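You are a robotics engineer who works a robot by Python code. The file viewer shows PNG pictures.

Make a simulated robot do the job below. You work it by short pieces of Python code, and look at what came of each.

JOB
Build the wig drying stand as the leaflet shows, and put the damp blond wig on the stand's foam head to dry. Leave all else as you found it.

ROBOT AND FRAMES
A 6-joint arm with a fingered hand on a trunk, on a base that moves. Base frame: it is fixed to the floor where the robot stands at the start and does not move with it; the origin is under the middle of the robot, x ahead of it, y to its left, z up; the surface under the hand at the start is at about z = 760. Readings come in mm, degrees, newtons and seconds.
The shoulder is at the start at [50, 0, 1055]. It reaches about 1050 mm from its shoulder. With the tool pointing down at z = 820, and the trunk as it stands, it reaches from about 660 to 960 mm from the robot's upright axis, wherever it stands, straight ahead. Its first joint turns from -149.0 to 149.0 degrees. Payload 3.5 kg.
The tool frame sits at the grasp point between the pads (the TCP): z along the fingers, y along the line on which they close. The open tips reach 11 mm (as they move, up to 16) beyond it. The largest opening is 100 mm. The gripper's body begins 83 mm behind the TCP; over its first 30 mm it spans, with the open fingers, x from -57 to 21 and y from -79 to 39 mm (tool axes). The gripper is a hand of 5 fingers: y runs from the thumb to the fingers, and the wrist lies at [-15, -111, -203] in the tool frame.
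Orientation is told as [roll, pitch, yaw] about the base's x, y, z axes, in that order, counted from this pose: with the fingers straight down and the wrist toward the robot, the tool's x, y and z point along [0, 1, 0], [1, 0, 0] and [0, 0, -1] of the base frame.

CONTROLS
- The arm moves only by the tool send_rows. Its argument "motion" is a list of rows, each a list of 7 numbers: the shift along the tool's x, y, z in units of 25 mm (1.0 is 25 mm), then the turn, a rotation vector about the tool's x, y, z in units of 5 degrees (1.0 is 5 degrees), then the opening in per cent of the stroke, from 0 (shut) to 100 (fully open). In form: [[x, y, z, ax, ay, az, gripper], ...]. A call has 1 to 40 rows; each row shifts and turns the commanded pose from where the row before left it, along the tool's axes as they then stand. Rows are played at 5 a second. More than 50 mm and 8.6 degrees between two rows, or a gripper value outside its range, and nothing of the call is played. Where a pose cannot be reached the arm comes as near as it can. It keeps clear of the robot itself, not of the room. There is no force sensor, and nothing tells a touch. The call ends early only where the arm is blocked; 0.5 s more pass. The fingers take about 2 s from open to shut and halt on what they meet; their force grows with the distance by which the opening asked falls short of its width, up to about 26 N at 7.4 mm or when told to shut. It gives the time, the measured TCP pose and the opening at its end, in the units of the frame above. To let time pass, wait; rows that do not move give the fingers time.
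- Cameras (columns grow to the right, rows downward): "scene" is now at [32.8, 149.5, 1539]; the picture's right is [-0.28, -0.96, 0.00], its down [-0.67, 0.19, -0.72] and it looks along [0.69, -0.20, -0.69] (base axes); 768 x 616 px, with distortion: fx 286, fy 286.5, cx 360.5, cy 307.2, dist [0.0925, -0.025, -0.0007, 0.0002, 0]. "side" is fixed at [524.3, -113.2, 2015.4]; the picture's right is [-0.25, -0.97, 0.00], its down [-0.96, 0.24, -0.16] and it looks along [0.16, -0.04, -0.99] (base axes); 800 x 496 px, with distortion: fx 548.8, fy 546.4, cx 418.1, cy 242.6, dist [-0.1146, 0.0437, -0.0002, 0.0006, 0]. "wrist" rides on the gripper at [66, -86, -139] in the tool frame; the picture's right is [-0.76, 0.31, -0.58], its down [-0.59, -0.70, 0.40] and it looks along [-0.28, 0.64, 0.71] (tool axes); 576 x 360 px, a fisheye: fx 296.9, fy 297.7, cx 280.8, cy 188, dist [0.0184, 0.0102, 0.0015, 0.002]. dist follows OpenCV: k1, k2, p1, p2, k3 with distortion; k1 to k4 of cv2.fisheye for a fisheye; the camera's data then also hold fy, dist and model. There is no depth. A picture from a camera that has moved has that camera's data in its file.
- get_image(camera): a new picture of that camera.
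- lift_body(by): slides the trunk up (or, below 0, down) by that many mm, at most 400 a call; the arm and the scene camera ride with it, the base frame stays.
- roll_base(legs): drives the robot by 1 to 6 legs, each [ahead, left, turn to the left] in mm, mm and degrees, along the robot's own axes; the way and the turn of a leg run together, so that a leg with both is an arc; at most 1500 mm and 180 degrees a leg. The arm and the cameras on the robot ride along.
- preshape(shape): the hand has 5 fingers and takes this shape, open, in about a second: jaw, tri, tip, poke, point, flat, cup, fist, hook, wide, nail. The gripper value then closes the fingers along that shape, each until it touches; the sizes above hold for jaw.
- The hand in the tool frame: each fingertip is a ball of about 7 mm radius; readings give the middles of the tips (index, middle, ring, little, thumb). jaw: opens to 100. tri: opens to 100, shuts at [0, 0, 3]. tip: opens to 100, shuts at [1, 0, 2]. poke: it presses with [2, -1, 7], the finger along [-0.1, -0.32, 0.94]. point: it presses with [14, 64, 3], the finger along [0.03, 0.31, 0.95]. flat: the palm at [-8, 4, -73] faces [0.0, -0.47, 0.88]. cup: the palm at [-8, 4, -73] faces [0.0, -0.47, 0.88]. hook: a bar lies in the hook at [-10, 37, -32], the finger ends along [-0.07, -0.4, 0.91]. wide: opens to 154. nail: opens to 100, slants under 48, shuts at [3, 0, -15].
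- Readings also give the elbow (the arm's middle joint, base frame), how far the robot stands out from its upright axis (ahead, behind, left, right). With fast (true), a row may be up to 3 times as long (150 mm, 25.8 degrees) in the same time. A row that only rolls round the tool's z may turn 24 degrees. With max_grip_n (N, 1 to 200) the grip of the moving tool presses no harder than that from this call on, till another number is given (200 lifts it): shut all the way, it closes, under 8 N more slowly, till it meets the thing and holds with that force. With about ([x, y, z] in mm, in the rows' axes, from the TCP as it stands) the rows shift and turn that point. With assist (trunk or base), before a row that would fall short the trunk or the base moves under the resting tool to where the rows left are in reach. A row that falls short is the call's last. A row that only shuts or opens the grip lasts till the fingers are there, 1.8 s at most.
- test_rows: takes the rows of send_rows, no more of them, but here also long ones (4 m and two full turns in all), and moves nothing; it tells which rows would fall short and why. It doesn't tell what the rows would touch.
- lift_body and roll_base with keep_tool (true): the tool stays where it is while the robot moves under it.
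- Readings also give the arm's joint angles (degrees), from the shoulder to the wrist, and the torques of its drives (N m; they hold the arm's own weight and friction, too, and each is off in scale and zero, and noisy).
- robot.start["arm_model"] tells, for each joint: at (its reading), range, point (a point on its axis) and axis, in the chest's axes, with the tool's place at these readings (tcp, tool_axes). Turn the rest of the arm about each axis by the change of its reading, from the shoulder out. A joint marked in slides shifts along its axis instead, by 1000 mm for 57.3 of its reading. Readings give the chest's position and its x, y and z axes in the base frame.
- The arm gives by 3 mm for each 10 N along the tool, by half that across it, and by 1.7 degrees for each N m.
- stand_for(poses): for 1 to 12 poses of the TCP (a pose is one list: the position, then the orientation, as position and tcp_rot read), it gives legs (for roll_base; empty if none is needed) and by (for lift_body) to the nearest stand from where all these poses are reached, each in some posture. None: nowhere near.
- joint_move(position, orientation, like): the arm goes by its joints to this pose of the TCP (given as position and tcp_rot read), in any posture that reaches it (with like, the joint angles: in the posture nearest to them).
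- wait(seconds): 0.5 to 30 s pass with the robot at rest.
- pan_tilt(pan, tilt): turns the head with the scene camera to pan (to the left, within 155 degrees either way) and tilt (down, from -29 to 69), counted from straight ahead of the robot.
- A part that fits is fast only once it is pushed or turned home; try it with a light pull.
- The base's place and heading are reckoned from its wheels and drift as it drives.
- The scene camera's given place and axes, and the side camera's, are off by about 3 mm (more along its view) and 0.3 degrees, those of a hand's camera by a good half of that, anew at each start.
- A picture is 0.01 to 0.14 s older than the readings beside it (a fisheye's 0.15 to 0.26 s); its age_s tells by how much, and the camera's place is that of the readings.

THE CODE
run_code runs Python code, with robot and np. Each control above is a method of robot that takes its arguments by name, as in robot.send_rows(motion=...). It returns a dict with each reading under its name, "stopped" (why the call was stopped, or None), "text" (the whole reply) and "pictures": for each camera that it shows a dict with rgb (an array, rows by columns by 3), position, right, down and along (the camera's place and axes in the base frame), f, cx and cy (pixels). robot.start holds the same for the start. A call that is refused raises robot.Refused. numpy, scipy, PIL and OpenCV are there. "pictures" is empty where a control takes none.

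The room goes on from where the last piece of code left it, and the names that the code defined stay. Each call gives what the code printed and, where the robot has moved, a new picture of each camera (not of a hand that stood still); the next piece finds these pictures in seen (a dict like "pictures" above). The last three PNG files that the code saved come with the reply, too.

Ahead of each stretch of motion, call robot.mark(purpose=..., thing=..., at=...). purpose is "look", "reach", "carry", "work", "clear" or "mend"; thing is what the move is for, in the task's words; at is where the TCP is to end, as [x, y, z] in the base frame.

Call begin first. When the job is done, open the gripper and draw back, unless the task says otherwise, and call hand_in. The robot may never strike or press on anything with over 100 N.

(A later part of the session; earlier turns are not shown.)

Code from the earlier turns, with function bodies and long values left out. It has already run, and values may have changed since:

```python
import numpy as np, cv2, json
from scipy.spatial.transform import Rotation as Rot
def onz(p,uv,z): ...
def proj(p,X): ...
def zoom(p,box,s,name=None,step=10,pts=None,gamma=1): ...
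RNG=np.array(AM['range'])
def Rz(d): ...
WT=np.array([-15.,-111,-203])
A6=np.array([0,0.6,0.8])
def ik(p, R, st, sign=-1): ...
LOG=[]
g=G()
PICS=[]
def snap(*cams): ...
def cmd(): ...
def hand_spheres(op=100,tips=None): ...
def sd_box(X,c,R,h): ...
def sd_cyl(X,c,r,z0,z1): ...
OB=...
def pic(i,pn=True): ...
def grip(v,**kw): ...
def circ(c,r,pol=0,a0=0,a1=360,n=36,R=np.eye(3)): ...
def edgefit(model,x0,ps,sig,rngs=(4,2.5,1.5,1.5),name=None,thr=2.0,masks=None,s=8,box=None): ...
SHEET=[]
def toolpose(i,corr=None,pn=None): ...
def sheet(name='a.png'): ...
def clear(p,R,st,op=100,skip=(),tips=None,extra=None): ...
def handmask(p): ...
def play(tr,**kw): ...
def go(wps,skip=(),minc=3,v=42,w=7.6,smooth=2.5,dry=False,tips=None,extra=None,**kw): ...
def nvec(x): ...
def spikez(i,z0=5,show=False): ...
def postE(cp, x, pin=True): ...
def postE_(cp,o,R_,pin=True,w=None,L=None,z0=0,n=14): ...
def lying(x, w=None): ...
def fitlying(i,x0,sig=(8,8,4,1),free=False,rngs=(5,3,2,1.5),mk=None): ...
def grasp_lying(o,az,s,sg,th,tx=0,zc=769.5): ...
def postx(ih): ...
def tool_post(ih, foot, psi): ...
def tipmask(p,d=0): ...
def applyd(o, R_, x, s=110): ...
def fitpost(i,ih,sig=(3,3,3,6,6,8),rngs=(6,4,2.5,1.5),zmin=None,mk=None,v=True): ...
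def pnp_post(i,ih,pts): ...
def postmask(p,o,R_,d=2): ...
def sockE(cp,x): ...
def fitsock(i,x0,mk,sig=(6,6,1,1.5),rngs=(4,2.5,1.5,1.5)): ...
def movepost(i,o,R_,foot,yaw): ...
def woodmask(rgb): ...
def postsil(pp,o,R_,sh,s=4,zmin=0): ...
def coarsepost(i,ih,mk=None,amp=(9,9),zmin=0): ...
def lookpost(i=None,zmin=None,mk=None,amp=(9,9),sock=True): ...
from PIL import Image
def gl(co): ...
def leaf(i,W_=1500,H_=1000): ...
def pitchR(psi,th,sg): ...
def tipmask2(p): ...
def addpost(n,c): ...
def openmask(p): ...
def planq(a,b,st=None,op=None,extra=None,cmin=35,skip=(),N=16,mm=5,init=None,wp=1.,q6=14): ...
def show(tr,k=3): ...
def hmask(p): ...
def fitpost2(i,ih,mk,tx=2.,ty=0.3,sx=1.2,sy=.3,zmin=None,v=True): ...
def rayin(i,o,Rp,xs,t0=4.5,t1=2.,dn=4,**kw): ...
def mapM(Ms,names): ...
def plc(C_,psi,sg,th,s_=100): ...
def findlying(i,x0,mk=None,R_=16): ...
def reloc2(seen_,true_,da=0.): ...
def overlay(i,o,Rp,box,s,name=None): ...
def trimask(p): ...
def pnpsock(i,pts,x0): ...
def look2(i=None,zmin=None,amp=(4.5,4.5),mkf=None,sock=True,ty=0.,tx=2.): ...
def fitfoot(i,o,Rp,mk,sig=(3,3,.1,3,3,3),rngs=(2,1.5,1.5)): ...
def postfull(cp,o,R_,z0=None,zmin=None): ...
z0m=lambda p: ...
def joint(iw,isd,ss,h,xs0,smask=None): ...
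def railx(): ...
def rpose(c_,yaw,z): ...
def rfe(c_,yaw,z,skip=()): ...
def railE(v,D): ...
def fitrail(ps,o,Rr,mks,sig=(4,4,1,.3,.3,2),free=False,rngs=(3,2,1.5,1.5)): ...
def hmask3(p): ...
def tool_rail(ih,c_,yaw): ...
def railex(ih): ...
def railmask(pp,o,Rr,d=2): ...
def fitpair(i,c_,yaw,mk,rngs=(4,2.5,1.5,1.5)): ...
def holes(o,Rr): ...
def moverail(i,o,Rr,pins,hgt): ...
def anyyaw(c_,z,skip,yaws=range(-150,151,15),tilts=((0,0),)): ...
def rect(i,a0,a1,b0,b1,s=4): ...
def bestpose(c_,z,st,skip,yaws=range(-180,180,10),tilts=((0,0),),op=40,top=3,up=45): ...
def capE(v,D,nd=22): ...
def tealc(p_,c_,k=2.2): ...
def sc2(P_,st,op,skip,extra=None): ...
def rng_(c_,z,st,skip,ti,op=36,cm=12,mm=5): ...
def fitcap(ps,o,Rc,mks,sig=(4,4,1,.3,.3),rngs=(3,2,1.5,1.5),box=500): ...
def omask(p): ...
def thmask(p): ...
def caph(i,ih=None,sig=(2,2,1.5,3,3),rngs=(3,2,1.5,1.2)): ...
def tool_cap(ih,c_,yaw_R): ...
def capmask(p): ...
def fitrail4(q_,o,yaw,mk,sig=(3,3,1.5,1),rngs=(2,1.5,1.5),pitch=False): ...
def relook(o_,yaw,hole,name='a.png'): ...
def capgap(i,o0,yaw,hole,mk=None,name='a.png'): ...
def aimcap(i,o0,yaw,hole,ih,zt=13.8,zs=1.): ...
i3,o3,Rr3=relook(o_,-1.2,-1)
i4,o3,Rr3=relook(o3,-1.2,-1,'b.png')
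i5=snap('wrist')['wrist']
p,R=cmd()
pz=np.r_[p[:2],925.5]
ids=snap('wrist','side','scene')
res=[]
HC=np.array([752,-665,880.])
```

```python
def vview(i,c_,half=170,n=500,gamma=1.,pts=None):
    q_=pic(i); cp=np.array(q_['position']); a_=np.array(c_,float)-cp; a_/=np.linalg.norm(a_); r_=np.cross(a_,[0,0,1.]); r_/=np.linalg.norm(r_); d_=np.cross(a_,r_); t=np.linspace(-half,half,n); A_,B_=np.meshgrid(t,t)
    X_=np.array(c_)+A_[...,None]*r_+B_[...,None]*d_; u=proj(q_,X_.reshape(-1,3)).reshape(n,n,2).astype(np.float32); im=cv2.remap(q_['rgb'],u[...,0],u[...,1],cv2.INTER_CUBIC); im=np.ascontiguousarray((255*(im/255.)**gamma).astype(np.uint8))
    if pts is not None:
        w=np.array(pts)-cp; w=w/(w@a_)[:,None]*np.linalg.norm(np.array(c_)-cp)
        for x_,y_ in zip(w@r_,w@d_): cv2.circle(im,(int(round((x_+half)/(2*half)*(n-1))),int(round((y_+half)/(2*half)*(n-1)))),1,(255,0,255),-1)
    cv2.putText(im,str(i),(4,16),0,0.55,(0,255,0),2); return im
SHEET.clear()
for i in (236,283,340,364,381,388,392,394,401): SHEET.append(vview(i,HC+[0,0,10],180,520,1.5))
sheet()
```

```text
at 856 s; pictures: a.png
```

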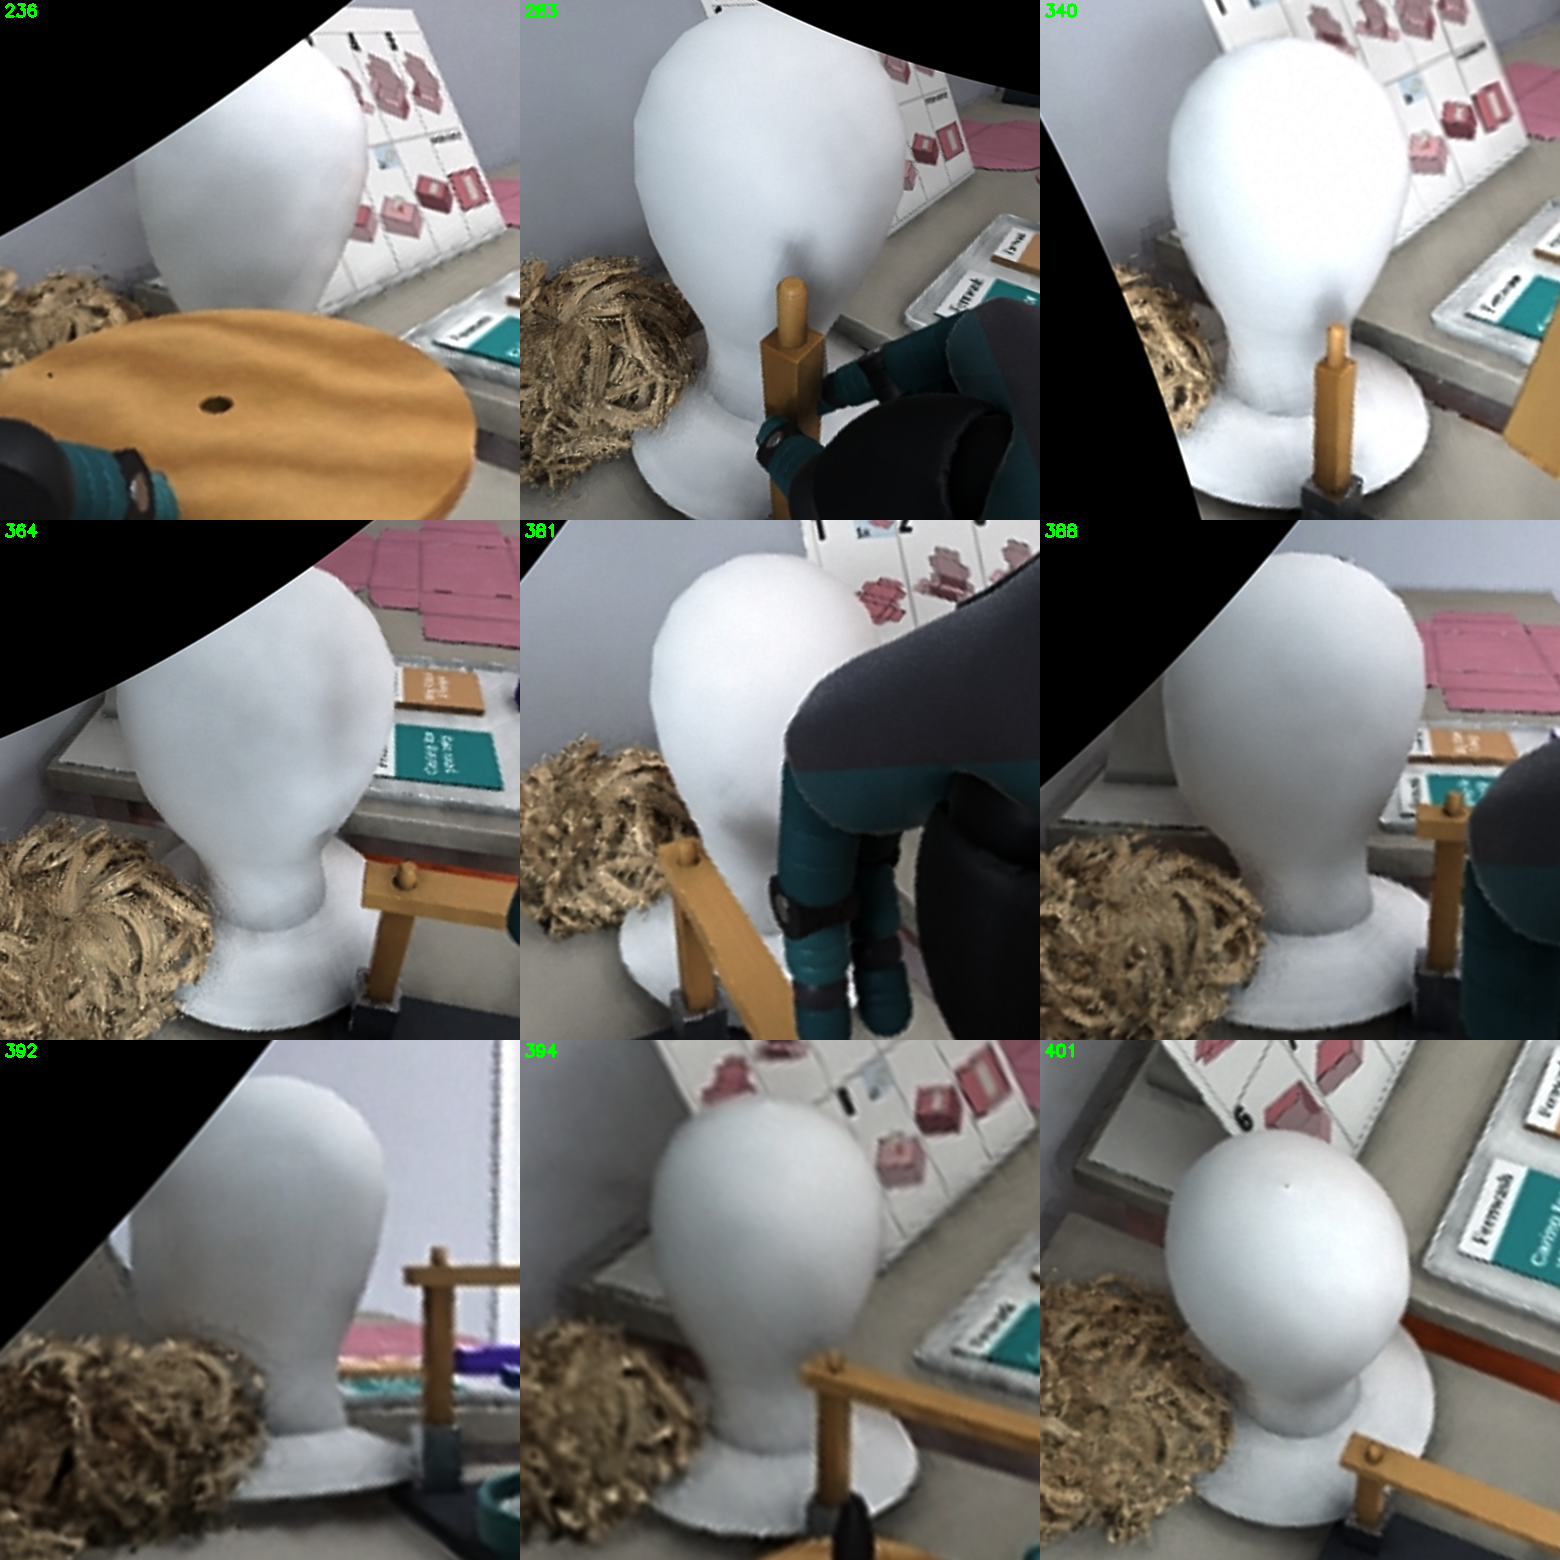

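```python
print(RNG,WT,A6)
from scipy.interpolate import CubicSpline, PchipInterpolator
# head model: x = [cx,cy,cz,rx,ry,yaw, Rf,zf,H,k, radii(8), offsets(3)]
ZK=np.array([0,.07,.16,.27,.40,.55,.68]); 
HX=np.array([751,-652,770,5,0,-22, 104,34,270,.85, 47,43,45,56,72,85,88, 0,0],float)
def hframe(x): return x[:3],Rot.from_euler('xy',x[3:5],degrees=True).as_matrix()@Rz(x[5]+1e-9)
def hsurf(x,t,th):
    # t 0..1 body up to the widest level, 1..2 dome
    Rf,zf,H,k=x[6:10]; zk=zf+ZK*(H-zf); cs=CubicSpline(zk,x[10:17],bc_type=('natural',(1,0.))); t=np.asarray(t,float)
    ph=np.clip(t-1,0,1)*np.pi/2; z=np.where(t<=1,zf+(zk[-1]-zf)*t,zk[-1]+(H-zk[-1])*np.sin(ph)); r=np.where(t<=1,cs(np.minimum(z,zk[-1])),x[16]*np.cos(ph)); e=np.interp(z,[zf,zk[3],zk[-1]],[0,x[17],x[18]])
    return np.stack([e+r*np.cos(th),k*r*np.sin(th),z+0*th],-1)
def hsil(x,cp,ts=np.r_[np.linspace(.04,1,26),np.linspace(1.04,1.96,20)]):
    o,R=hframe(x); v=R.T@(cp-o); th=np.radians(np.arange(0,361,2.)); out=[]
    for t in ts:
        S=hsurf(x,t+0*th,th); n=np.cross(hsurf(x,t+0*th,th+1e-3)-S,hsurf(x,t+1e-3+0*th,th)-S); f=((S-v)*n).sum(1)
        for j in np.nonzero(f[:-1]*f[1:]<0)[0]: out.append((t,th[j]+(th[j+1]-th[j])*f[j]/(f[j]-f[j+1])))
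    return np.array(out)
def hE(x,cp,sil):
    o,R=hframe(x); t,th=sil.T; S=hsurf(x,t,th); n=np.cross(hsurf(x,t,th+1e-3)-S,hsurf(x,t+1e-3,th)-S); v=R.T@(cp-o); T_=np.cross(S-v,n); T_/=np.linalg.norm(T_,axis=1)[:,None]
    a_=np.degrees(np.arctan2(v[1],v[0])); tt=np.radians(a_+np.linspace(-70,70,14)); 
    E=np.vstack([np.c_[S,T_,np.zeros(len(S))],circ((0,0,1.5),x[6],0,a_-125,a_+125,44),np.c_[hsurf(x,0*tt,tt),-np.sin(tt),np.cos(tt),0*tt,0*tt]])
    return np.c_[E[:,:3]@R.T+o,E[:,3:6]@R.T,E[:,6]]
HP=(283,340,364,381,388,392,394,401)
SHEET.clear()
for i in HP: cp=np.array(pic(i)['position']); SHEET.append(vview(i,HC+[0,0,10],180,400,1.5,hE(HX,cp,hsil(HX,cp))[:,:3]))
sheet()
```

```text
[[-147.  147.]
 [  38.  138.]
 [   0.    0.]
 [   0.   19.]
 [-164.  164.]
 [-115.  115.]
 [-172.  172.]] [ -15. -111. -203.] [0.  0.6 0.8]
at 856 s; pictures: a.png
```

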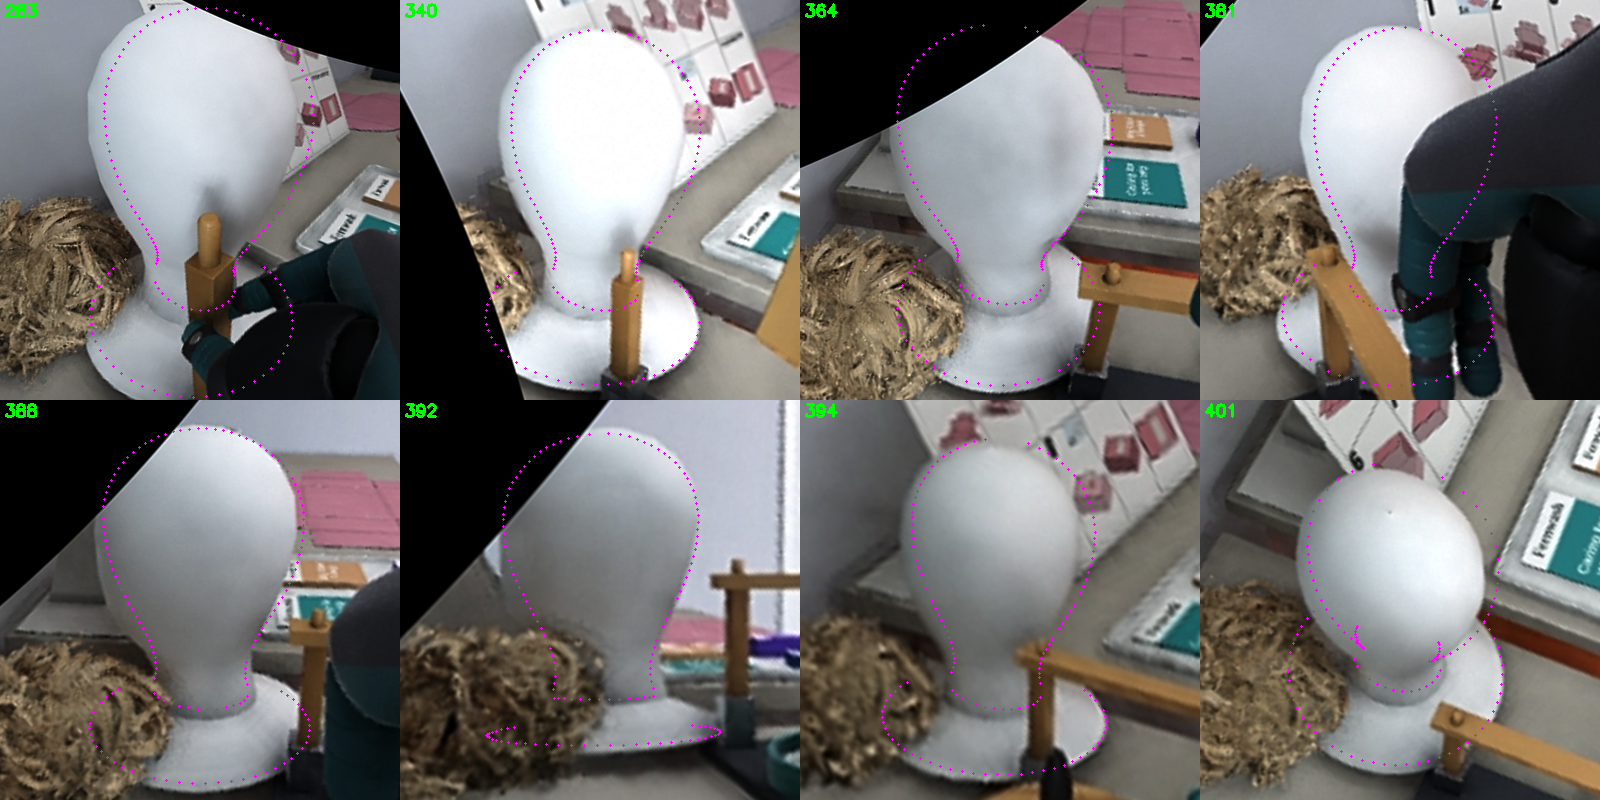

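```python
def headmask(q_):
    im=q_['rgb'].astype(float); br=(im[...,0]-im[...,2])/(im[...,0]+im[...,2]+10)>.11; br&=(im[...,1]>im[...,2]+6)
    m=cv2.dilate(cv2.morphologyEx(br.astype(np.uint8),cv2.MORPH_CLOSE,np.ones((5,5),np.uint8)),np.ones((5,5),np.uint8))
    if q_['model']=='fisheye': m|=cv2.dilate(omask(q_)|trimask(q_)|handmask(q_),np.ones((5,5),np.uint8))
    return m
def fithead(ids_,x,sig,rounds=((8,5),(4,3),(2,1.5)),off=2.,mks=None):
    qs=[pic(i) for i in ids_]; cps=[np.array(q_['position']) for q_ in qs]; mks=mks or [headmask(q_) for q_ in qs]; x=np.array(x,float); sig=np.array(sig,float); fr=sig>0; d=np.zeros(2*len(qs)); x00=x.copy()
    for rg in rounds:
        sil=[hsil(x,cp) for cp in cps]; x0=x.copy()
        def model(y,k):
            xx=x0.copy(); xx[fr]+=y[:fr.sum()]; xx[:2]+=(d+y[fr.sum():])[2*k:2*k+2]; return hE(xx,cps[k],sil[k])
        SHEET.clear(); y=edgefit(model,np.zeros(fr.sum()+len(d)),qs,np.r_[sig[fr],np.full(len(d),off)],rngs=rg,masks=mks,thr=1.2); x[fr]+=y[:fr.sum()]; d=d+y[fr.sum():]; m_=d.reshape(-1,2).mean(0); x[:2]+=m_; d=(d.reshape(-1,2)-m_).ravel()
    print(x.round(2),'rms %.2f n %d'%(g.fit['rms'],g.fit['n']),'\n sd',g.fit['sd'][:fr.sum()].round(1),'\n off',d.round(1)); return x
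x=HX.copy(); x[:6]=[753,-652,768,2.5,1.5,-20]; x[7]=30
HX=fithead(HP,x,[5,5,4,2,2,10,3,4,5,.04,3,3,3,4,4,4,4,4,4]); sheet()
```

```text
[ 744.32 -638.73  770.14    5.11    4.43  -27.77  102.75   32.93  273.28    0.82   52.36   51.66   50.73   62.41   76.88   87.97   89.44    6.95   -3.63] rms 0.54 n 667 
 sd [0.8 0.9 0.6 0.2 0.3 0.8 0.3 0.4 0.6 0.  0.5 0.4 0.4 0.4 0.4 0.4 0.4 0.7 0.9] 
 off [-1.4 -1.   0.3 -2.5  0.  -5.2 -3.5 -3.3  0.4 -1.7  3.9 15.  -1.1  1.1  1.4 -2.4]
at 856 s; pictures: a.png
```

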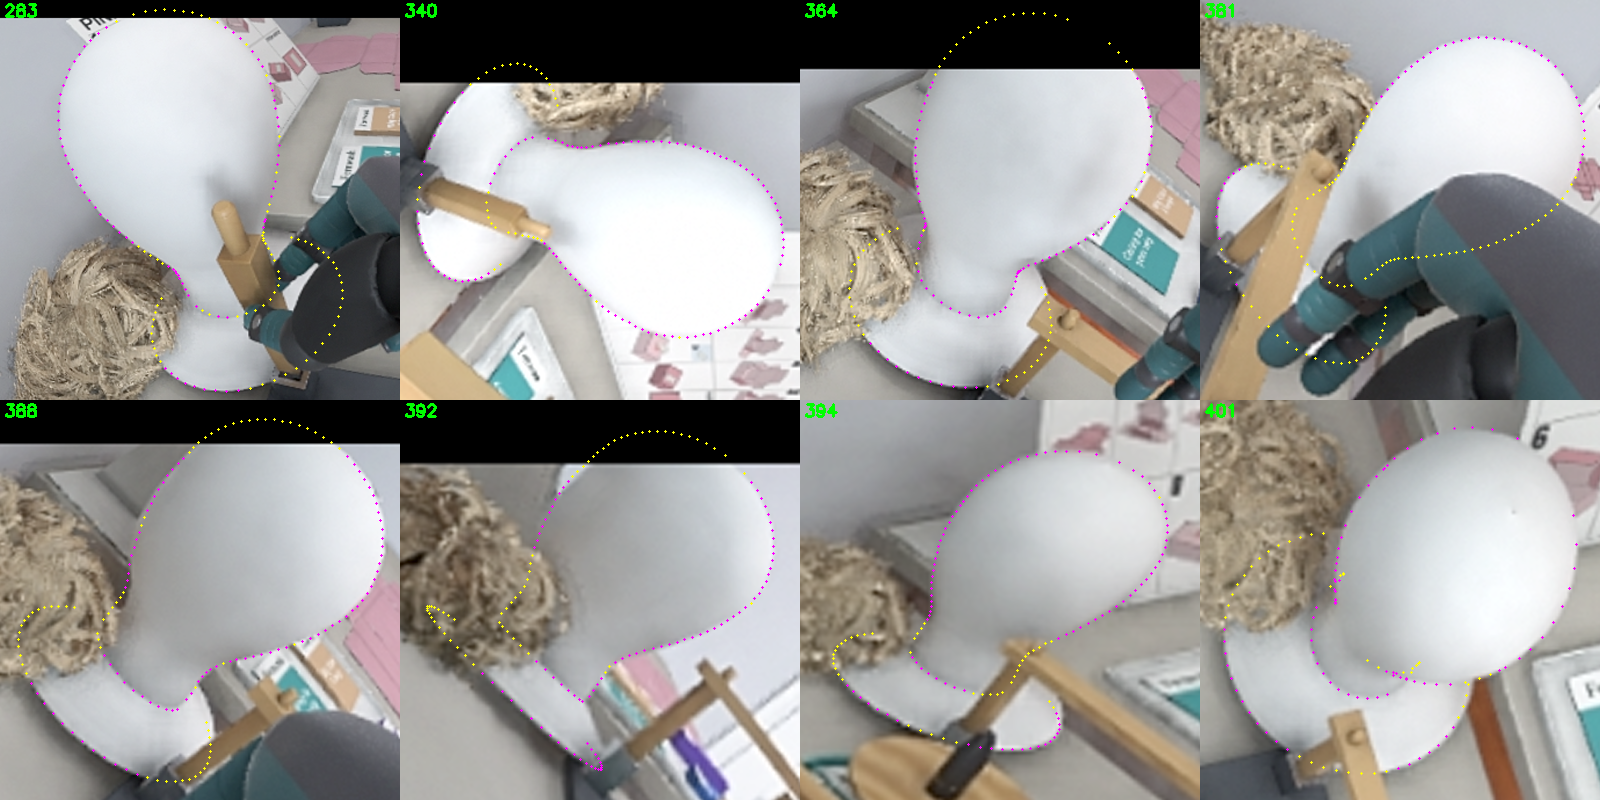

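```python
seen_=set()
for l in LOG:
    if l.get('shape') in ('wide','jaw'):
        k=(l['shape'],round(l['gripper_width']/6))
        if k not in seen_: seen_.add(k); print(l['shape'],l['gripper_width'],l['fingertips'])
q_=pic(401); zoom(q_,(520,20,800,340),4.5,'a.png',step=20)
for nm,u,z in (('lf2 TL',(688,41),1045),('tray RL',(674,186),795),('tray FL',(706,307),795),('tray RR',(776,164),795),('t2 edge back',(628,80),780),('t2 edge front',(703,329),780),('t1 corner',(688,333),760.5),('t1 back',(617,89),760.5)): print(nm,onz(q_,u,z).round())
```

```text
jaw 99.8 [[6.6, 55.5, 0.6], [-11.9, 56.9, 4.1], [-27.5, 57.1, 0.2], [-43.1, 52.9, -20.3], [0.6, -58.3, 3.2]]
jaw 49.5 [[5.2, 27.5, 4.7], [-11.2, 35.4, 5.0], [-27.1, 41.3, 1.1], [-42.8, 40.2, -14.7], [0.8, -18.3, 1.8]]
jaw 21.1 [[4.8, 14.8, 2.4], [-11.1, 15.2, 2.6], [-26.7, 17.2, 0.8], [-42.1, 18.1, -11.3], [2.2, -3.0, -3.7]]
jaw 10.3 [[1.3, 15.2, 2.8], [-11.3, 12.1, 2.5], [-27.0, 7.1, -0.3], [-42.7, 8.8, -11.5], [1.6, -3.8, -0.3]]
jaw 6.7 [[5.5, 12.8, 3.2], [-9.4, 11.3, 4.4], [-27.4, 5.0, 0.7], [-43.1, 7.2, -11.3], [3.9, -4.9, 0.2]]
jaw 60.1 [[6.3, 36.3, 4.3], [-10.8, 36.4, 4.7], [-28.9, 37.3, 1.4], [-43.2, 39.1, -13.9], [0.0, -36.3, 3.0]]
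jaw 70.7 [[5.9, 42.3, 4.2], [-11.0, 41.9, 3.7], [-27.7, 42.5, 0.7], [-42.9, 42.7, -16.4], [-0.2, -43.1, 2.9]]
wide 154.1 [[5.8, 82.4, -20.2], [-10.6, 84.7, -15.5], [-26.7, 84.6, -19.5], [-47.0, 76.3, -42.7], [-0.2, -84.8, -14.0]]
wide 142.4 [[6.7, 75.5, -13.7], [-10.5, 79.2, -11.5], [-28.7, 74.7, -10.6], [-43.7, 67.2, -32.3], [-0.4, -79.4, -9.8]]
wide 130.1 [[6.5, 67.7, -7.9], [-11.0, 70.7, -4.9], [-27.7, 68.5, -5.8], [-44.4, 61.4, -27.0], [0.2, -76.0, -7.8]]
lf2 TL [ 937. -770. 1045.]
tray RL [ 698. -776.  795.]
tray FL [ 409. -758.  795.]
tray RR [  688. -1045.   795.]
t2 edge back [ 984. -762.  780.]
t2 edge front [ 362. -743.  780.]
t1 corner [ 360. -715.  760.]
t1 back [ 974. -737.  760.]
at 856 s; pictures: a.png
```

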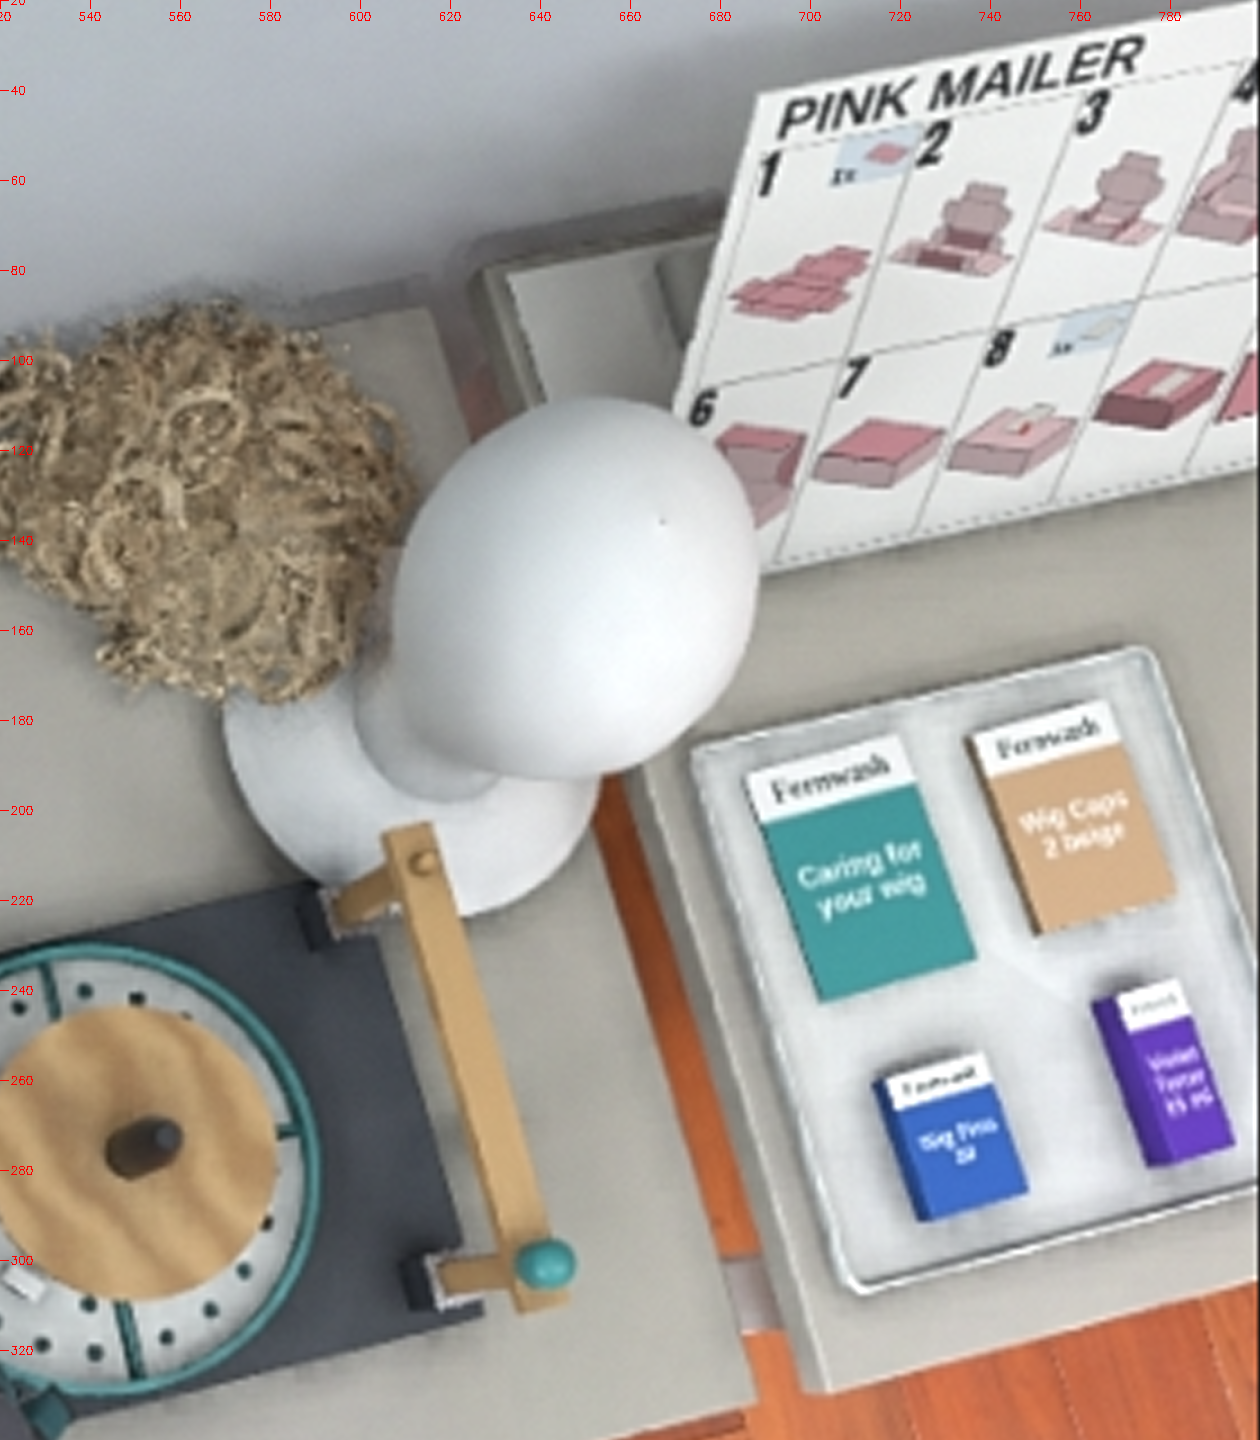

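```python
def head_sdf(x,o=None,R=None):
    if o is None: o,R=hframe(x)
    t=np.linspace(0,2,161); P_=hsurf(x,t,0*t); Pm=hsurf(x,t,0*t+np.pi); zz=P_[:,2]; aa=(P_[:,0]-Pm[:,0])/2; ee=(P_[:,0]+Pm[:,0])/2; k=x[9]; Rf,zf,H=x[6:9]
    def f(X):
        L=(X-o)@R; e=np.interp(L[:,2],zz,ee); dx=L[:,0]-e; rr=np.hypot(dx,L[:,1])+1e-9; s=1/np.sqrt((dx/rr)**2+(L[:,1]/rr/k)**2+1e-12)
        z=np.clip(L[:,2],zf,H); a_=np.interp(z,zz,aa); sl=np.interp(z,zz[1:],np.diff(aa)/np.maximum(np.diff(zz),1e-3)); zc=zf+.68*(H-zf)
        d=(rr-a_*s)/np.sqrt(1+(sl*s)**2); A_=x[16]*s; top=(np.sqrt((rr/A_)**2+((L[:,2]-zc)/(H-zc))**2)-1)*np.minimum(A_,H-zc); d=np.where(L[:,2]>zc,top,np.maximum(d,zf-L[:,2]))
        r0=np.hypot(L[:,0],L[:,1]); n=np.array([zf,Rf-47.]); n/=np.linalg.norm(n); ft=np.maximum.reduce([(r0-Rf)*n[0]+(L[:,2]-2)*n[1],-L[:,2],L[:,2]-zf,r0-Rf])
        return np.minimum(d,ft)
    return f
OB['head']=head_sdf(HX); OB['tray2']=lambda X:sd_box(X,(548,-902,790),Rz(-3.5),(147,137,12))
OB['boxes2']=lambda X:sd_box(X,(545,-905,800),Rz(-3.5),(125,112,22))
OB['leaflet2']=lambda X:np.maximum.reduce([-( (X[:,0]-808)*.9-(X[:,2]-780)*.433),X[:,1]+768,X[:,2]-1047,-1190-X[:,1]])
WTIP=np.array([[5.8,82.4,-20.2],[-10.6,84.7,-15.5],[-26.7,84.6,-19.5],[-47,76.3,-42.7],[-.2,-84.8,-14]]); JTIP=np.array([[6.6,55.5,.6],[-11.9,56.9,4.1],[-27.5,57.1,.2],[-43.1,52.9,-20.3],[.6,-58.3,3.2]]); MTIP=np.array([[6.5,70,-8],[-11,72,-5],[-27.7,70.5,-6],[-44.4,63.4,-27],[.2,-73,-7]])
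def wtips(op): return np.array([[np.interp(op,[100,130,154],[JTIP[a_,b_],MTIP[a_,b_],WTIP[a_,b_]]) for b_ in range(3)] for a_ in range(5)])
def hgrasp(psi,th,ro,h,d):
    Rg=pitchR(psi,th,1)@Rz(ro+1e-9); return np.array([0,0,h])+Rg[:,2]*d,Rg      # in the head's frame
SP=np.array([566.7,-408.6,865.5])
def cl2(p,R,st,op,skip=(),extra=None): return clear(p,R,st,op,skip,wtips(op),extra)
oH,RH=hframe(HX); st=[-110,-700,0,1213]
for psi in (40,50,60,70):
    for th in (5,15):
        pg,Rg=hgrasp(psi,th,-11,76,10); p,R=oH+RH@pg,RH@Rg; c1={}
        for bk in (0,30,60,90):
            for k,v in cl2(p-R[:,2]*bk,R,st,140).items(): c1[k]=min(c1.get(k,999),v)
        c2={}
        for bk in (0,30,60,90):
            for k,v in cl2(SP+pg-Rg[:,2]*bk,Rg,st,135,('head','spk2')).items(): c2[k]=min(c2.get(k,999),v)
        print(psi,th,'pick',{k:round(v) for k,v in c1.items() if v<30},'| place',{k:round(v) for k,v in c2.items() if v<30},ik(p,R,st)[0].round(0),ik(SP+pg,Rg,st)[0].round(0))
```

```text
40 5 pick {'head': -7, 'sockets': -6, 'capB': 17, 'postBR': 7, 'postFR': -25, 'railR': -15, 'capFR': -5, 'tray2': 28} | place {'column': 23, 'postFR': 11, 'railR': 5, 'capFR': 9} [ -11.   59.    0.   13. -122.  -43. -146.] [ -31.   59.    0.    5. -137.  -43. -137.]
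40 15 pick {'head': -14, 'sockets': 27, 'postBR': 8, 'postFR': -20, 'railR': -27, 'capFR': -18} | place {'postFR': 17, 'railR': 17, 'capFR': 8} [ -11.   62.    0.   12. -110.  -37. -162.] [ -31.   62.    0.    4. -126.  -35. -154.]
50 5 pick {'table2': 29, 'head': -8, 'sockets': 17, 'capB': 10, 'postBR': 16, 'postFR': 17, 'railR': 10, 'capFR': 19, 'tray2': 16} | place {'column': 23, 'postFR': -5, 'railR': -12, 'capFR': -9} [  -8.   58.    0.   13. -140.  -35. -131.] [ -27.   58.    0.    4. -158.  -36. -120.]
50 15 pick {'head': -13, 'postBR': 17, 'postFR': 22, 'railR': 6, 'capFR': 20} | place {'postFR': 2, 'railR': 8, 'capFR': -10} [  -7.   61.    0.   12. -128.  -27. -148.] [ -27.   61.    0.    3. -149.  -26. -134.]
60 5 pick {'table2': 22, 'head': -10, 'sockets': 27, 'capB': 13, 'postBR': 22, 'tray2': 8, 'boxes2': 27} | place {'column': 23, 'postFR': -25, 'railR': -24, 'capFR': -26} [  -4.   58.    0.   12. -164.  -31. -111.] [-22.  58.   0.   4. 177. -34. -99.]
60 15 pick {'head': -14, 'postBR': 23, 'tray2': 27, 'boxes2': 28} | place {'postFR': -5, 'railR': 2, 'capFR': -18} [  -4.   60.    0.   11. -159.  -21. -122.] [ -22.   61.    0.    3.  176.  -23. -104.]
70 5 pick {'table': 28, 'table2': 15, 'head': -12, 'sockets': 28, 'postBR': 28, 'tray2': -6, 'boxes2': -11} | place {'column': 23, 'postFR': -32, 'railR': -30, 'capFR': -39} [ -0.  58.   0.  13. 170. -31. -88.] [-17.  59.   0.   5. 152. -37. -78.]
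70 15 pick {'head': -16, 'sockets': 28, 'postBR': 27, 'tray2': 23, 'boxes2': 21} | place {'postFR': -11, 'railR': -1, 'capFR': -25} [ -0.  60.   0.  12. 163. -21. -87.] [-17.  62.   0.   4. 143. -27. -75.]
at 856 s; pictures: none, as the robot has not moved
```

```python
res=[]
for i in range(0,403):
    try: q_=pic(i)
    except Exception: continue
    if q_['cam']=='wrist' or 'tcp' not in PICS[i]: continue
    try: T,Rm=toolpose(i)
    except Exception: continue
    c_=T+Rm@[-15,-50,-120]; v=c_-np.array(q_['position']); d_=np.linalg.norm(v); u=np.ravel(proj(q_,c_))
    if not(30<u[0]<q_['rgb'].shape[1]-30 and 30<u[1]<q_['rgb'].shape[0]-30): continue
    res.append((round(abs(Rm[:,0]@v)/d_,2),i,q_['cam'],round(d_/q_['f'],2)))
res.sort(reverse=True); print(res[:30])
def handview(i,op=40,tips=None,half=190,n=520):
    q_=pic(i); T,Rm=toolpose(i); c_=T+Rm@[-10,-45,-110]; cp=np.array(q_['position']); a_=(c_-cp)/np.linalg.norm(c_-cp); im=vview(i,c_,half,n,.7); r_=np.cross(a_,[0,0,1.]); r_/=np.linalg.norm(r_); d_=np.cross(a_,r_)
    C,r=hand_spheres(op,tips); 
    for X_,rr in zip(T+C@Rm.T,r):
        w=X_-cp; s=np.linalg.norm(c_-cp)/(w@a_); w=w*s; cv2.circle(im,(int((w@r_+half)/(2*half)*n),int((w@d_+half)/(2*half)*n)),int(rr*s/(2*half)*n),(255,0,255),1)
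    return im
SHEET.clear(); sel=[r_[1] for r_ in res if r_[2]=='side'][:12:2]
for i in sel: SHEET.append(handview(i,tips=PICS[i]['tips']))
sheet()
```

```text
[(np.float64(0.98), 332, 'side', np.float64(2.02)), (np.float64(0.98), 330, 'side', np.float64(1.95)), (np.float64(0.98), 328, 'side', np.float64(1.94)), (np.float64(0.98), 325, 'side', np.float64(1.95)), (np.float64(0.95), 350, 'side', np.float64(2.11)), (np.float64(0.95), 344, 'side', np.float64(2.02)), (np.float64(0.94), 348, 'side', np.float64(2.04)), (np.float64(0.94), 346, 'side', np.float64(2.02)), (np.float64(0.91), 133, 'scene', np.float64(3.84)), (np.float64(0.74), 126, 'scene', np.float64(3.82)), (np.float64(0.72), 341, 'side', np.float64(1.49)), (np.float64(0.71), 71, 'scene', np.float64(3.18)), (np.float64(0.69), 278, 'side', np.float64(1.9)), (np.float64(0.68), 284, 'side', np.float64(2.03)), (np.float64(0.68), 154, 'scene', np.float64(3.1)), (np.float64(0.66), 351, 'scene', np.float64(3.77)), (np.float64(0.65), 394, 'scene', np.float64(3.96)), (np.float64(0.65), 326, 'scene', np.float64(3.62)), (np.float64(0.65), 19, 'scene', np.float64(3.36)), (np.float64(0.63), 333, 'scene', np.float64(3.71)), (np.float64(0.62), 13, 'scene', np.float64(3.54)), (np.float64(0.61), 26, 'scene', np.float64(3.37)), (np.float64(0.58), 135, 'side', np.float64(1.96)), (np.float64(0.58), 132, 'side', np.float64(1.95)), (np.float64(0.58), 130, 'side', np.float64(1.95)), (np.float64(0.58), 122, 'side', np.float64(2.04)), (np.float64(0.57), 361, 'scene', np.float64(3.83)), (np.float64(0.57), 164, 'scene', np.float64(3.21)), (np.float64(0.57), 125, 'side', np.float64(2.16)), (np.float64(0.56), 41, 'scene', np.float64(3.26))]
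at 856 s; pictures: a.png
```

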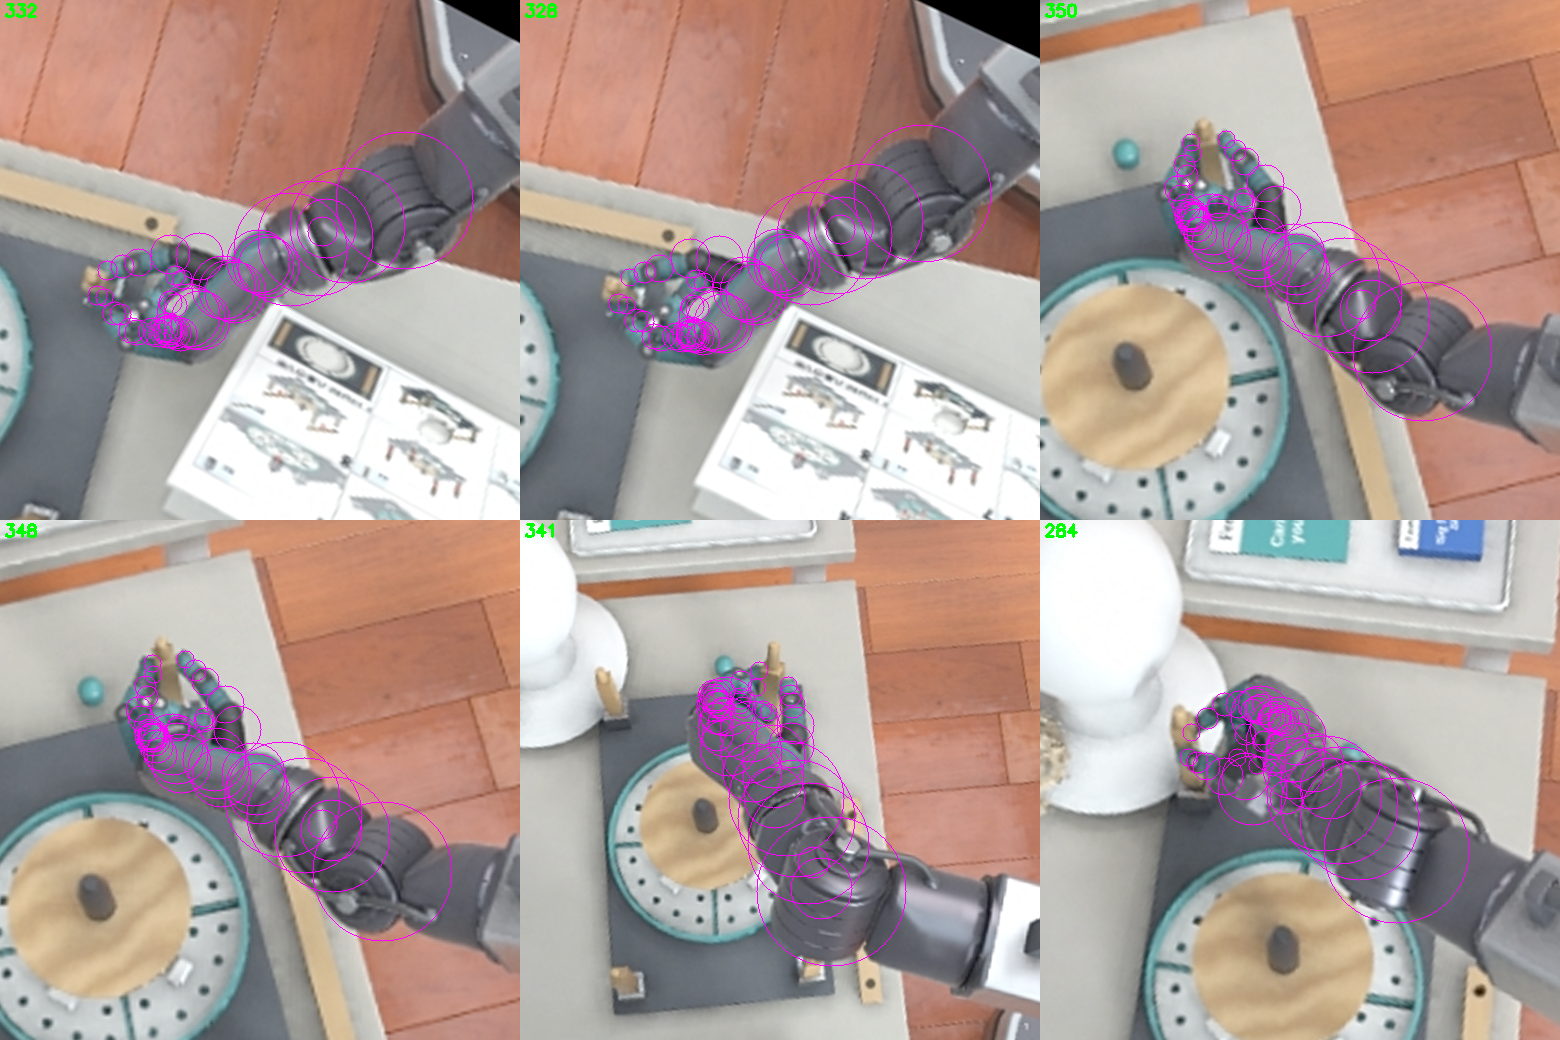

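```python
def toolortho(i,x0=-15,s=3.):
    q_=pic(i); T,Rm=toolpose(i); yy,zz=np.meshgrid(np.arange(-190,100,1/s),np.arange(-270,30,1/s)); X_=T+np.stack([x0+0*yy,yy,zz],-1)@Rm.T
    u=proj(q_,X_.reshape(-1,3)).reshape(*yy.shape,2).astype(np.float32); im=np.ascontiguousarray((255*(cv2.remap(q_['rgb'],u[...,0],u[...,1],cv2.INTER_CUBIC)/255.)**.7).astype(np.uint8))
    for y in range(-180,100,20):
        for z in range(-260,30,20): cv2.circle(im,(int((y+190)*s),int((z+270)*s)),1,(255,0,0),-1)
        cv2.putText(im,str(y),(int((y+190)*s)-14,14),0,.4,(255,0,0),1)
    for z in range(-260,30,20): cv2.putText(im,str(z),(2,int((z+270)*s)+4),0,.4,(255,0,0),1)
    print(i,Rm[:,0].round(2),PICS[i]['tips']); return im
Image.fromarray(np.hstack([toolortho(332,s=2.7),toolortho(344,s=2.7)])).save('a.png')
```

```text
332 [-0.02  0.18 -0.98] [[  8.6   8.8   3.1]
 [ -9.7   9.5   2.9]
 [-23.2 -18.5 -54.6]
 [-32.4 -16.6 -63. ]
 [ -1.3 -11.1   3.3]]
344 [-0.07  0.02 -1.  ] [[  9.1  12.    3.3]
 [ -8.9   9.4   4.3]
 [-23.2 -18.4 -56.2]
 [-31.8 -17.4 -63. ]
 [ -0.5 -15.4   3.5]]
at 856 s; pictures: a.png
```

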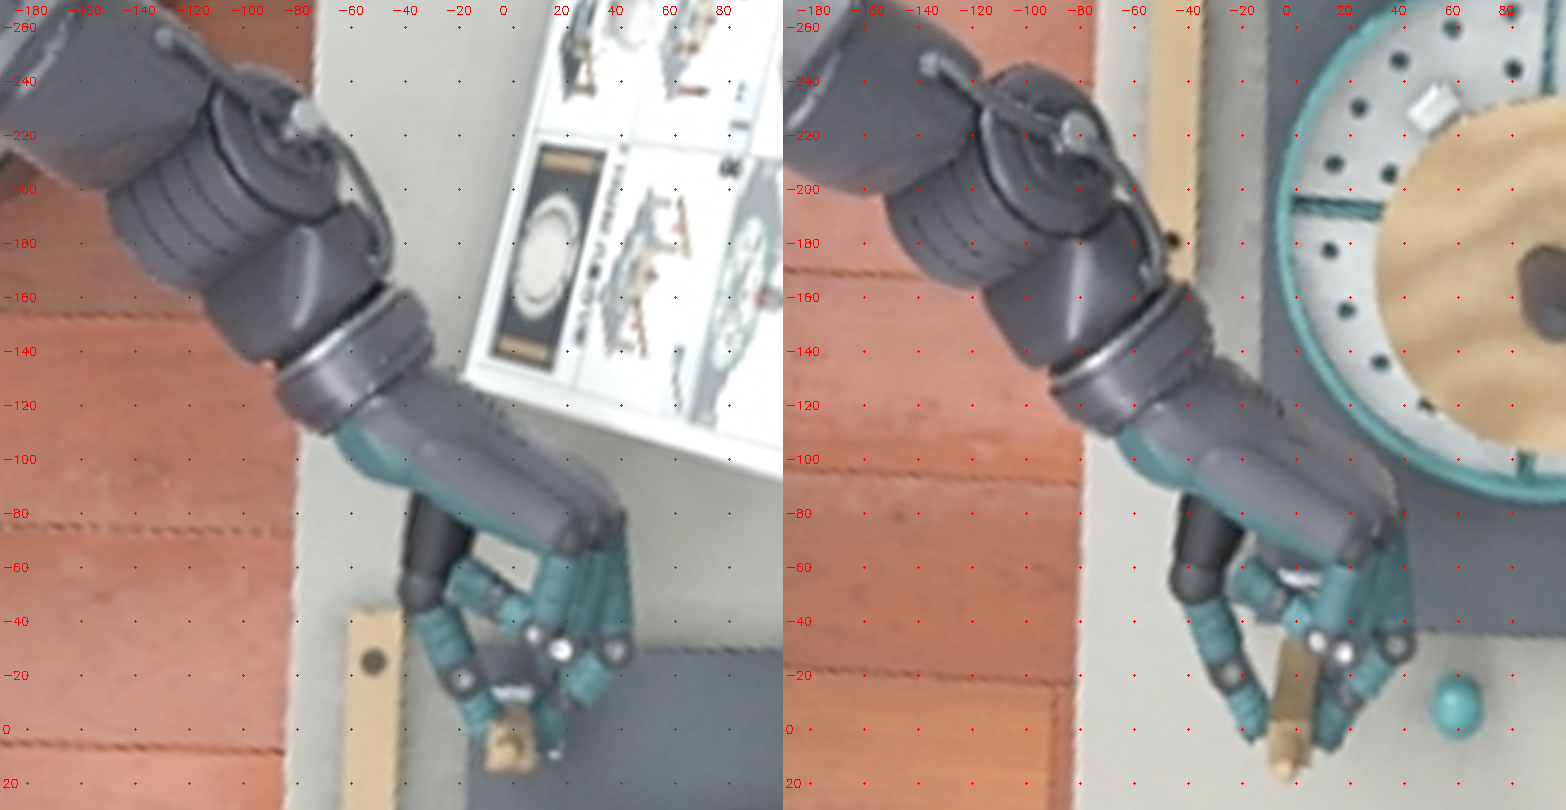

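```python
hand_spheres_old=hand_spheres
def elbow2(a_,b_,l1,l2,sg):
    d=b_-a_; L=np.linalg.norm(d[1:]); L2=min(L,l1+l2-.5); t=(l1*l1-l2*l2+L2*L2)/(2*L2); hh=np.sqrt(max(l1*l1-t*t,0)); u=d/L; return a_+u*t*L/L2+sg*hh*np.array([0,u[2],-u[1]])
def hand_spheres(op=100,tips=None):
    if tips is None or g.shape in ('tri','tip') and not getattr(g,'newm',False): return hand_spheres_old(op,tips)
    S=[(WT,49)]+[(WT+A6*d,r_) for d,r_ in ((40,36),(62,33),(84,31))]
    for x in (-39,-17,3):
        for y,z in ((-45,-115),(-20,-102),(2,-90),(22,-81)): S.append(((x,y,z),19))
    S+=[((66,-86,-139),24),((35,-80,-142),12)]
    for t,k,l1,l2 in zip(tips[:4],[(8,30,-74),(-10,32,-75),(-27,29,-74),(-44,22,-75)],(44,46,44,36),(40,42,40,33)):
        t=np.array(t,float); k=np.array(k,float); m=elbow2(k,t,l1,l2,1); m2=elbow2(m,t,l2*.6,l2*.45,1); S+=[(t,7.5),(m2,8.5),((m+m2)/2,8.5),(m,9.5),((2*m+k)/3,9.5),((m+2*k)/3,10),(k,11)]
    t=np.array(tips[4],float); k=np.array([2,-25,-88.]); m=elbow2(k,t,39,58,-1); m2=elbow2(m,t,35,25,-1); S+=[(t,7.5),((t+m2)/2,8.5),(m2,10),((m+m2)/2,11),(m,13),((m+k)/2,15),(k,15)]
    return np.array([s[0] for s in S],float),np.array([s[1] for s in S],float)
def evalg(psi,th,ro,h,d,fy=0,st=[-110,-700,0,1213],op=135):
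    g.newm=True; pg,Rg=hgrasp(psi,th,ro,h,d); p,R=oH+RH@pg,RH@Rg; c1={}; c2={}; Q=Rz(fy+1e-9)
    for bk in (0,25,50):
        for k,v in cl2(p-R[:,2]*bk,R,st,op).items(): c1[k]=min(c1.get(k,999),v)
        for k,v in cl2(SP+Q@(pg-Rg[:,2]*bk),Q@Rg,st,op-10,('head','spk2')).items(): c2[k]=min(c2.get(k,999),v)
    g.newm=False; return c1,c2,ik(p,R,st)[0],ik(SP+Q@pg,Q@Rg,st)[0]
for psi in (45,50,55):
    for th,ro,h in ((5,-11,76),(10,-11,74),(10,-5,78),(15,-8,72)):
        c1,c2,q1,q2=evalg(psi,th,ro,h,8)
        print(psi,th,ro,h,'pick',{k:round(v) for k,v in c1.items() if v<25 and k!='capB'},'| place',{k:round(v) for k,v in c2.items() if v<25},q1[4:].round(0),q2[4:].round(0))
```

```text
45 5 -11 76 pick {'head': 2, 'sockets': 5, 'postBR': 12, 'postFR': -2, 'railR': -2, 'capFR': 6} | place {'postFR': 23, 'railR': 13, 'capFR': 22} [-130.  -39. -139.] [-147.  -39. -129.]
45 10 -11 74 pick {'head': 3, 'sockets': 19, 'postBR': 12, 'postFR': 0, 'railR': 0, 'capFR': 5} | place {'postFR': 25, 'railR': 13, 'capFR': 21} [-125.  -35. -147.] [-143.  -35. -136.]
45 10 -5 78 pick {'head': 3, 'postBR': 13, 'postFR': -2, 'railR': -10, 'capFR': 0} | place {'railR': 16, 'capFR': 22} [-118.  -33. -149.] [-136.  -31. -138.]
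45 15 -8 72 pick {'head': 1, 'postBR': 13, 'postFR': 1, 'railR': -12, 'capFR': 2} | place {'railR': 17, 'capFR': 21} [-114.  -31. -157.] [-133.  -29. -146.]
50 5 -11 76 pick {'head': 1, 'sockets': 18, 'postBR': 16, 'postFR': 18, 'railR': 11, 'capFR': 19, 'tray2': 24} | place {'postFR': 18, 'railR': 8, 'capFR': 18} [-140.  -35. -131.] [-158.  -36. -120.]
50 10 -11 74 pick {'head': 2, 'postBR': 17, 'postFR': 20, 'railR': 11, 'capFR': 22} | place {'postFR': 21, 'railR': 8, 'capFR': 16} [-135.  -31. -139.] [-155.  -31. -126.]
50 10 -5 78 pick {'head': 4, 'postBR': 17, 'postFR': 18, 'railR': 6, 'capFR': 17} | place {'postFR': 22, 'railR': 11, 'capFR': 17} [-128.  -28. -141.] [-149.  -27. -127.]
50 15 -8 72 pick {'head': 1, 'postBR': 17, 'postFR': 20, 'railR': 5, 'capFR': 18} | place {'postFR': 21, 'railR': 12, 'capFR': 16} [-124.  -26. -149.] [-146.  -25. -135.]
55 5 -11 76 pick {'head': 0, 'postBR': 21, 'railR': 24, 'tray2': 20} | place {'postFR': 10, 'railR': 3, 'capFR': 10} [-151.  -33. -122.] [-171.  -35. -110.]
55 10 -11 74 pick {'head': 1, 'postBR': 21, 'railR': 24, 'tray2': 22} | place {'postFR': 13, 'railR': 4, 'capFR': 8} [-148.  -28. -128.] [-169.  -29. -114.]
55 10 -5 78 pick {'head': 4, 'postBR': 22, 'railR': 24, 'tray2': 23} | place {'postFR': 15, 'railR': 6, 'capFR': 11} [-141.  -24. -130.] [-164.  -25. -114.]
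55 15 -8 72 pick {'head': 1, 'postBR': 21, 'railR': 24, 'tray2': 24} | place {'postFR': 14, 'railR': 9, 'capFR': 9} [-137.  -22. -138.] [-163.  -22. -120.]
at 856 s; pictures: none, as the robot has not moved
```

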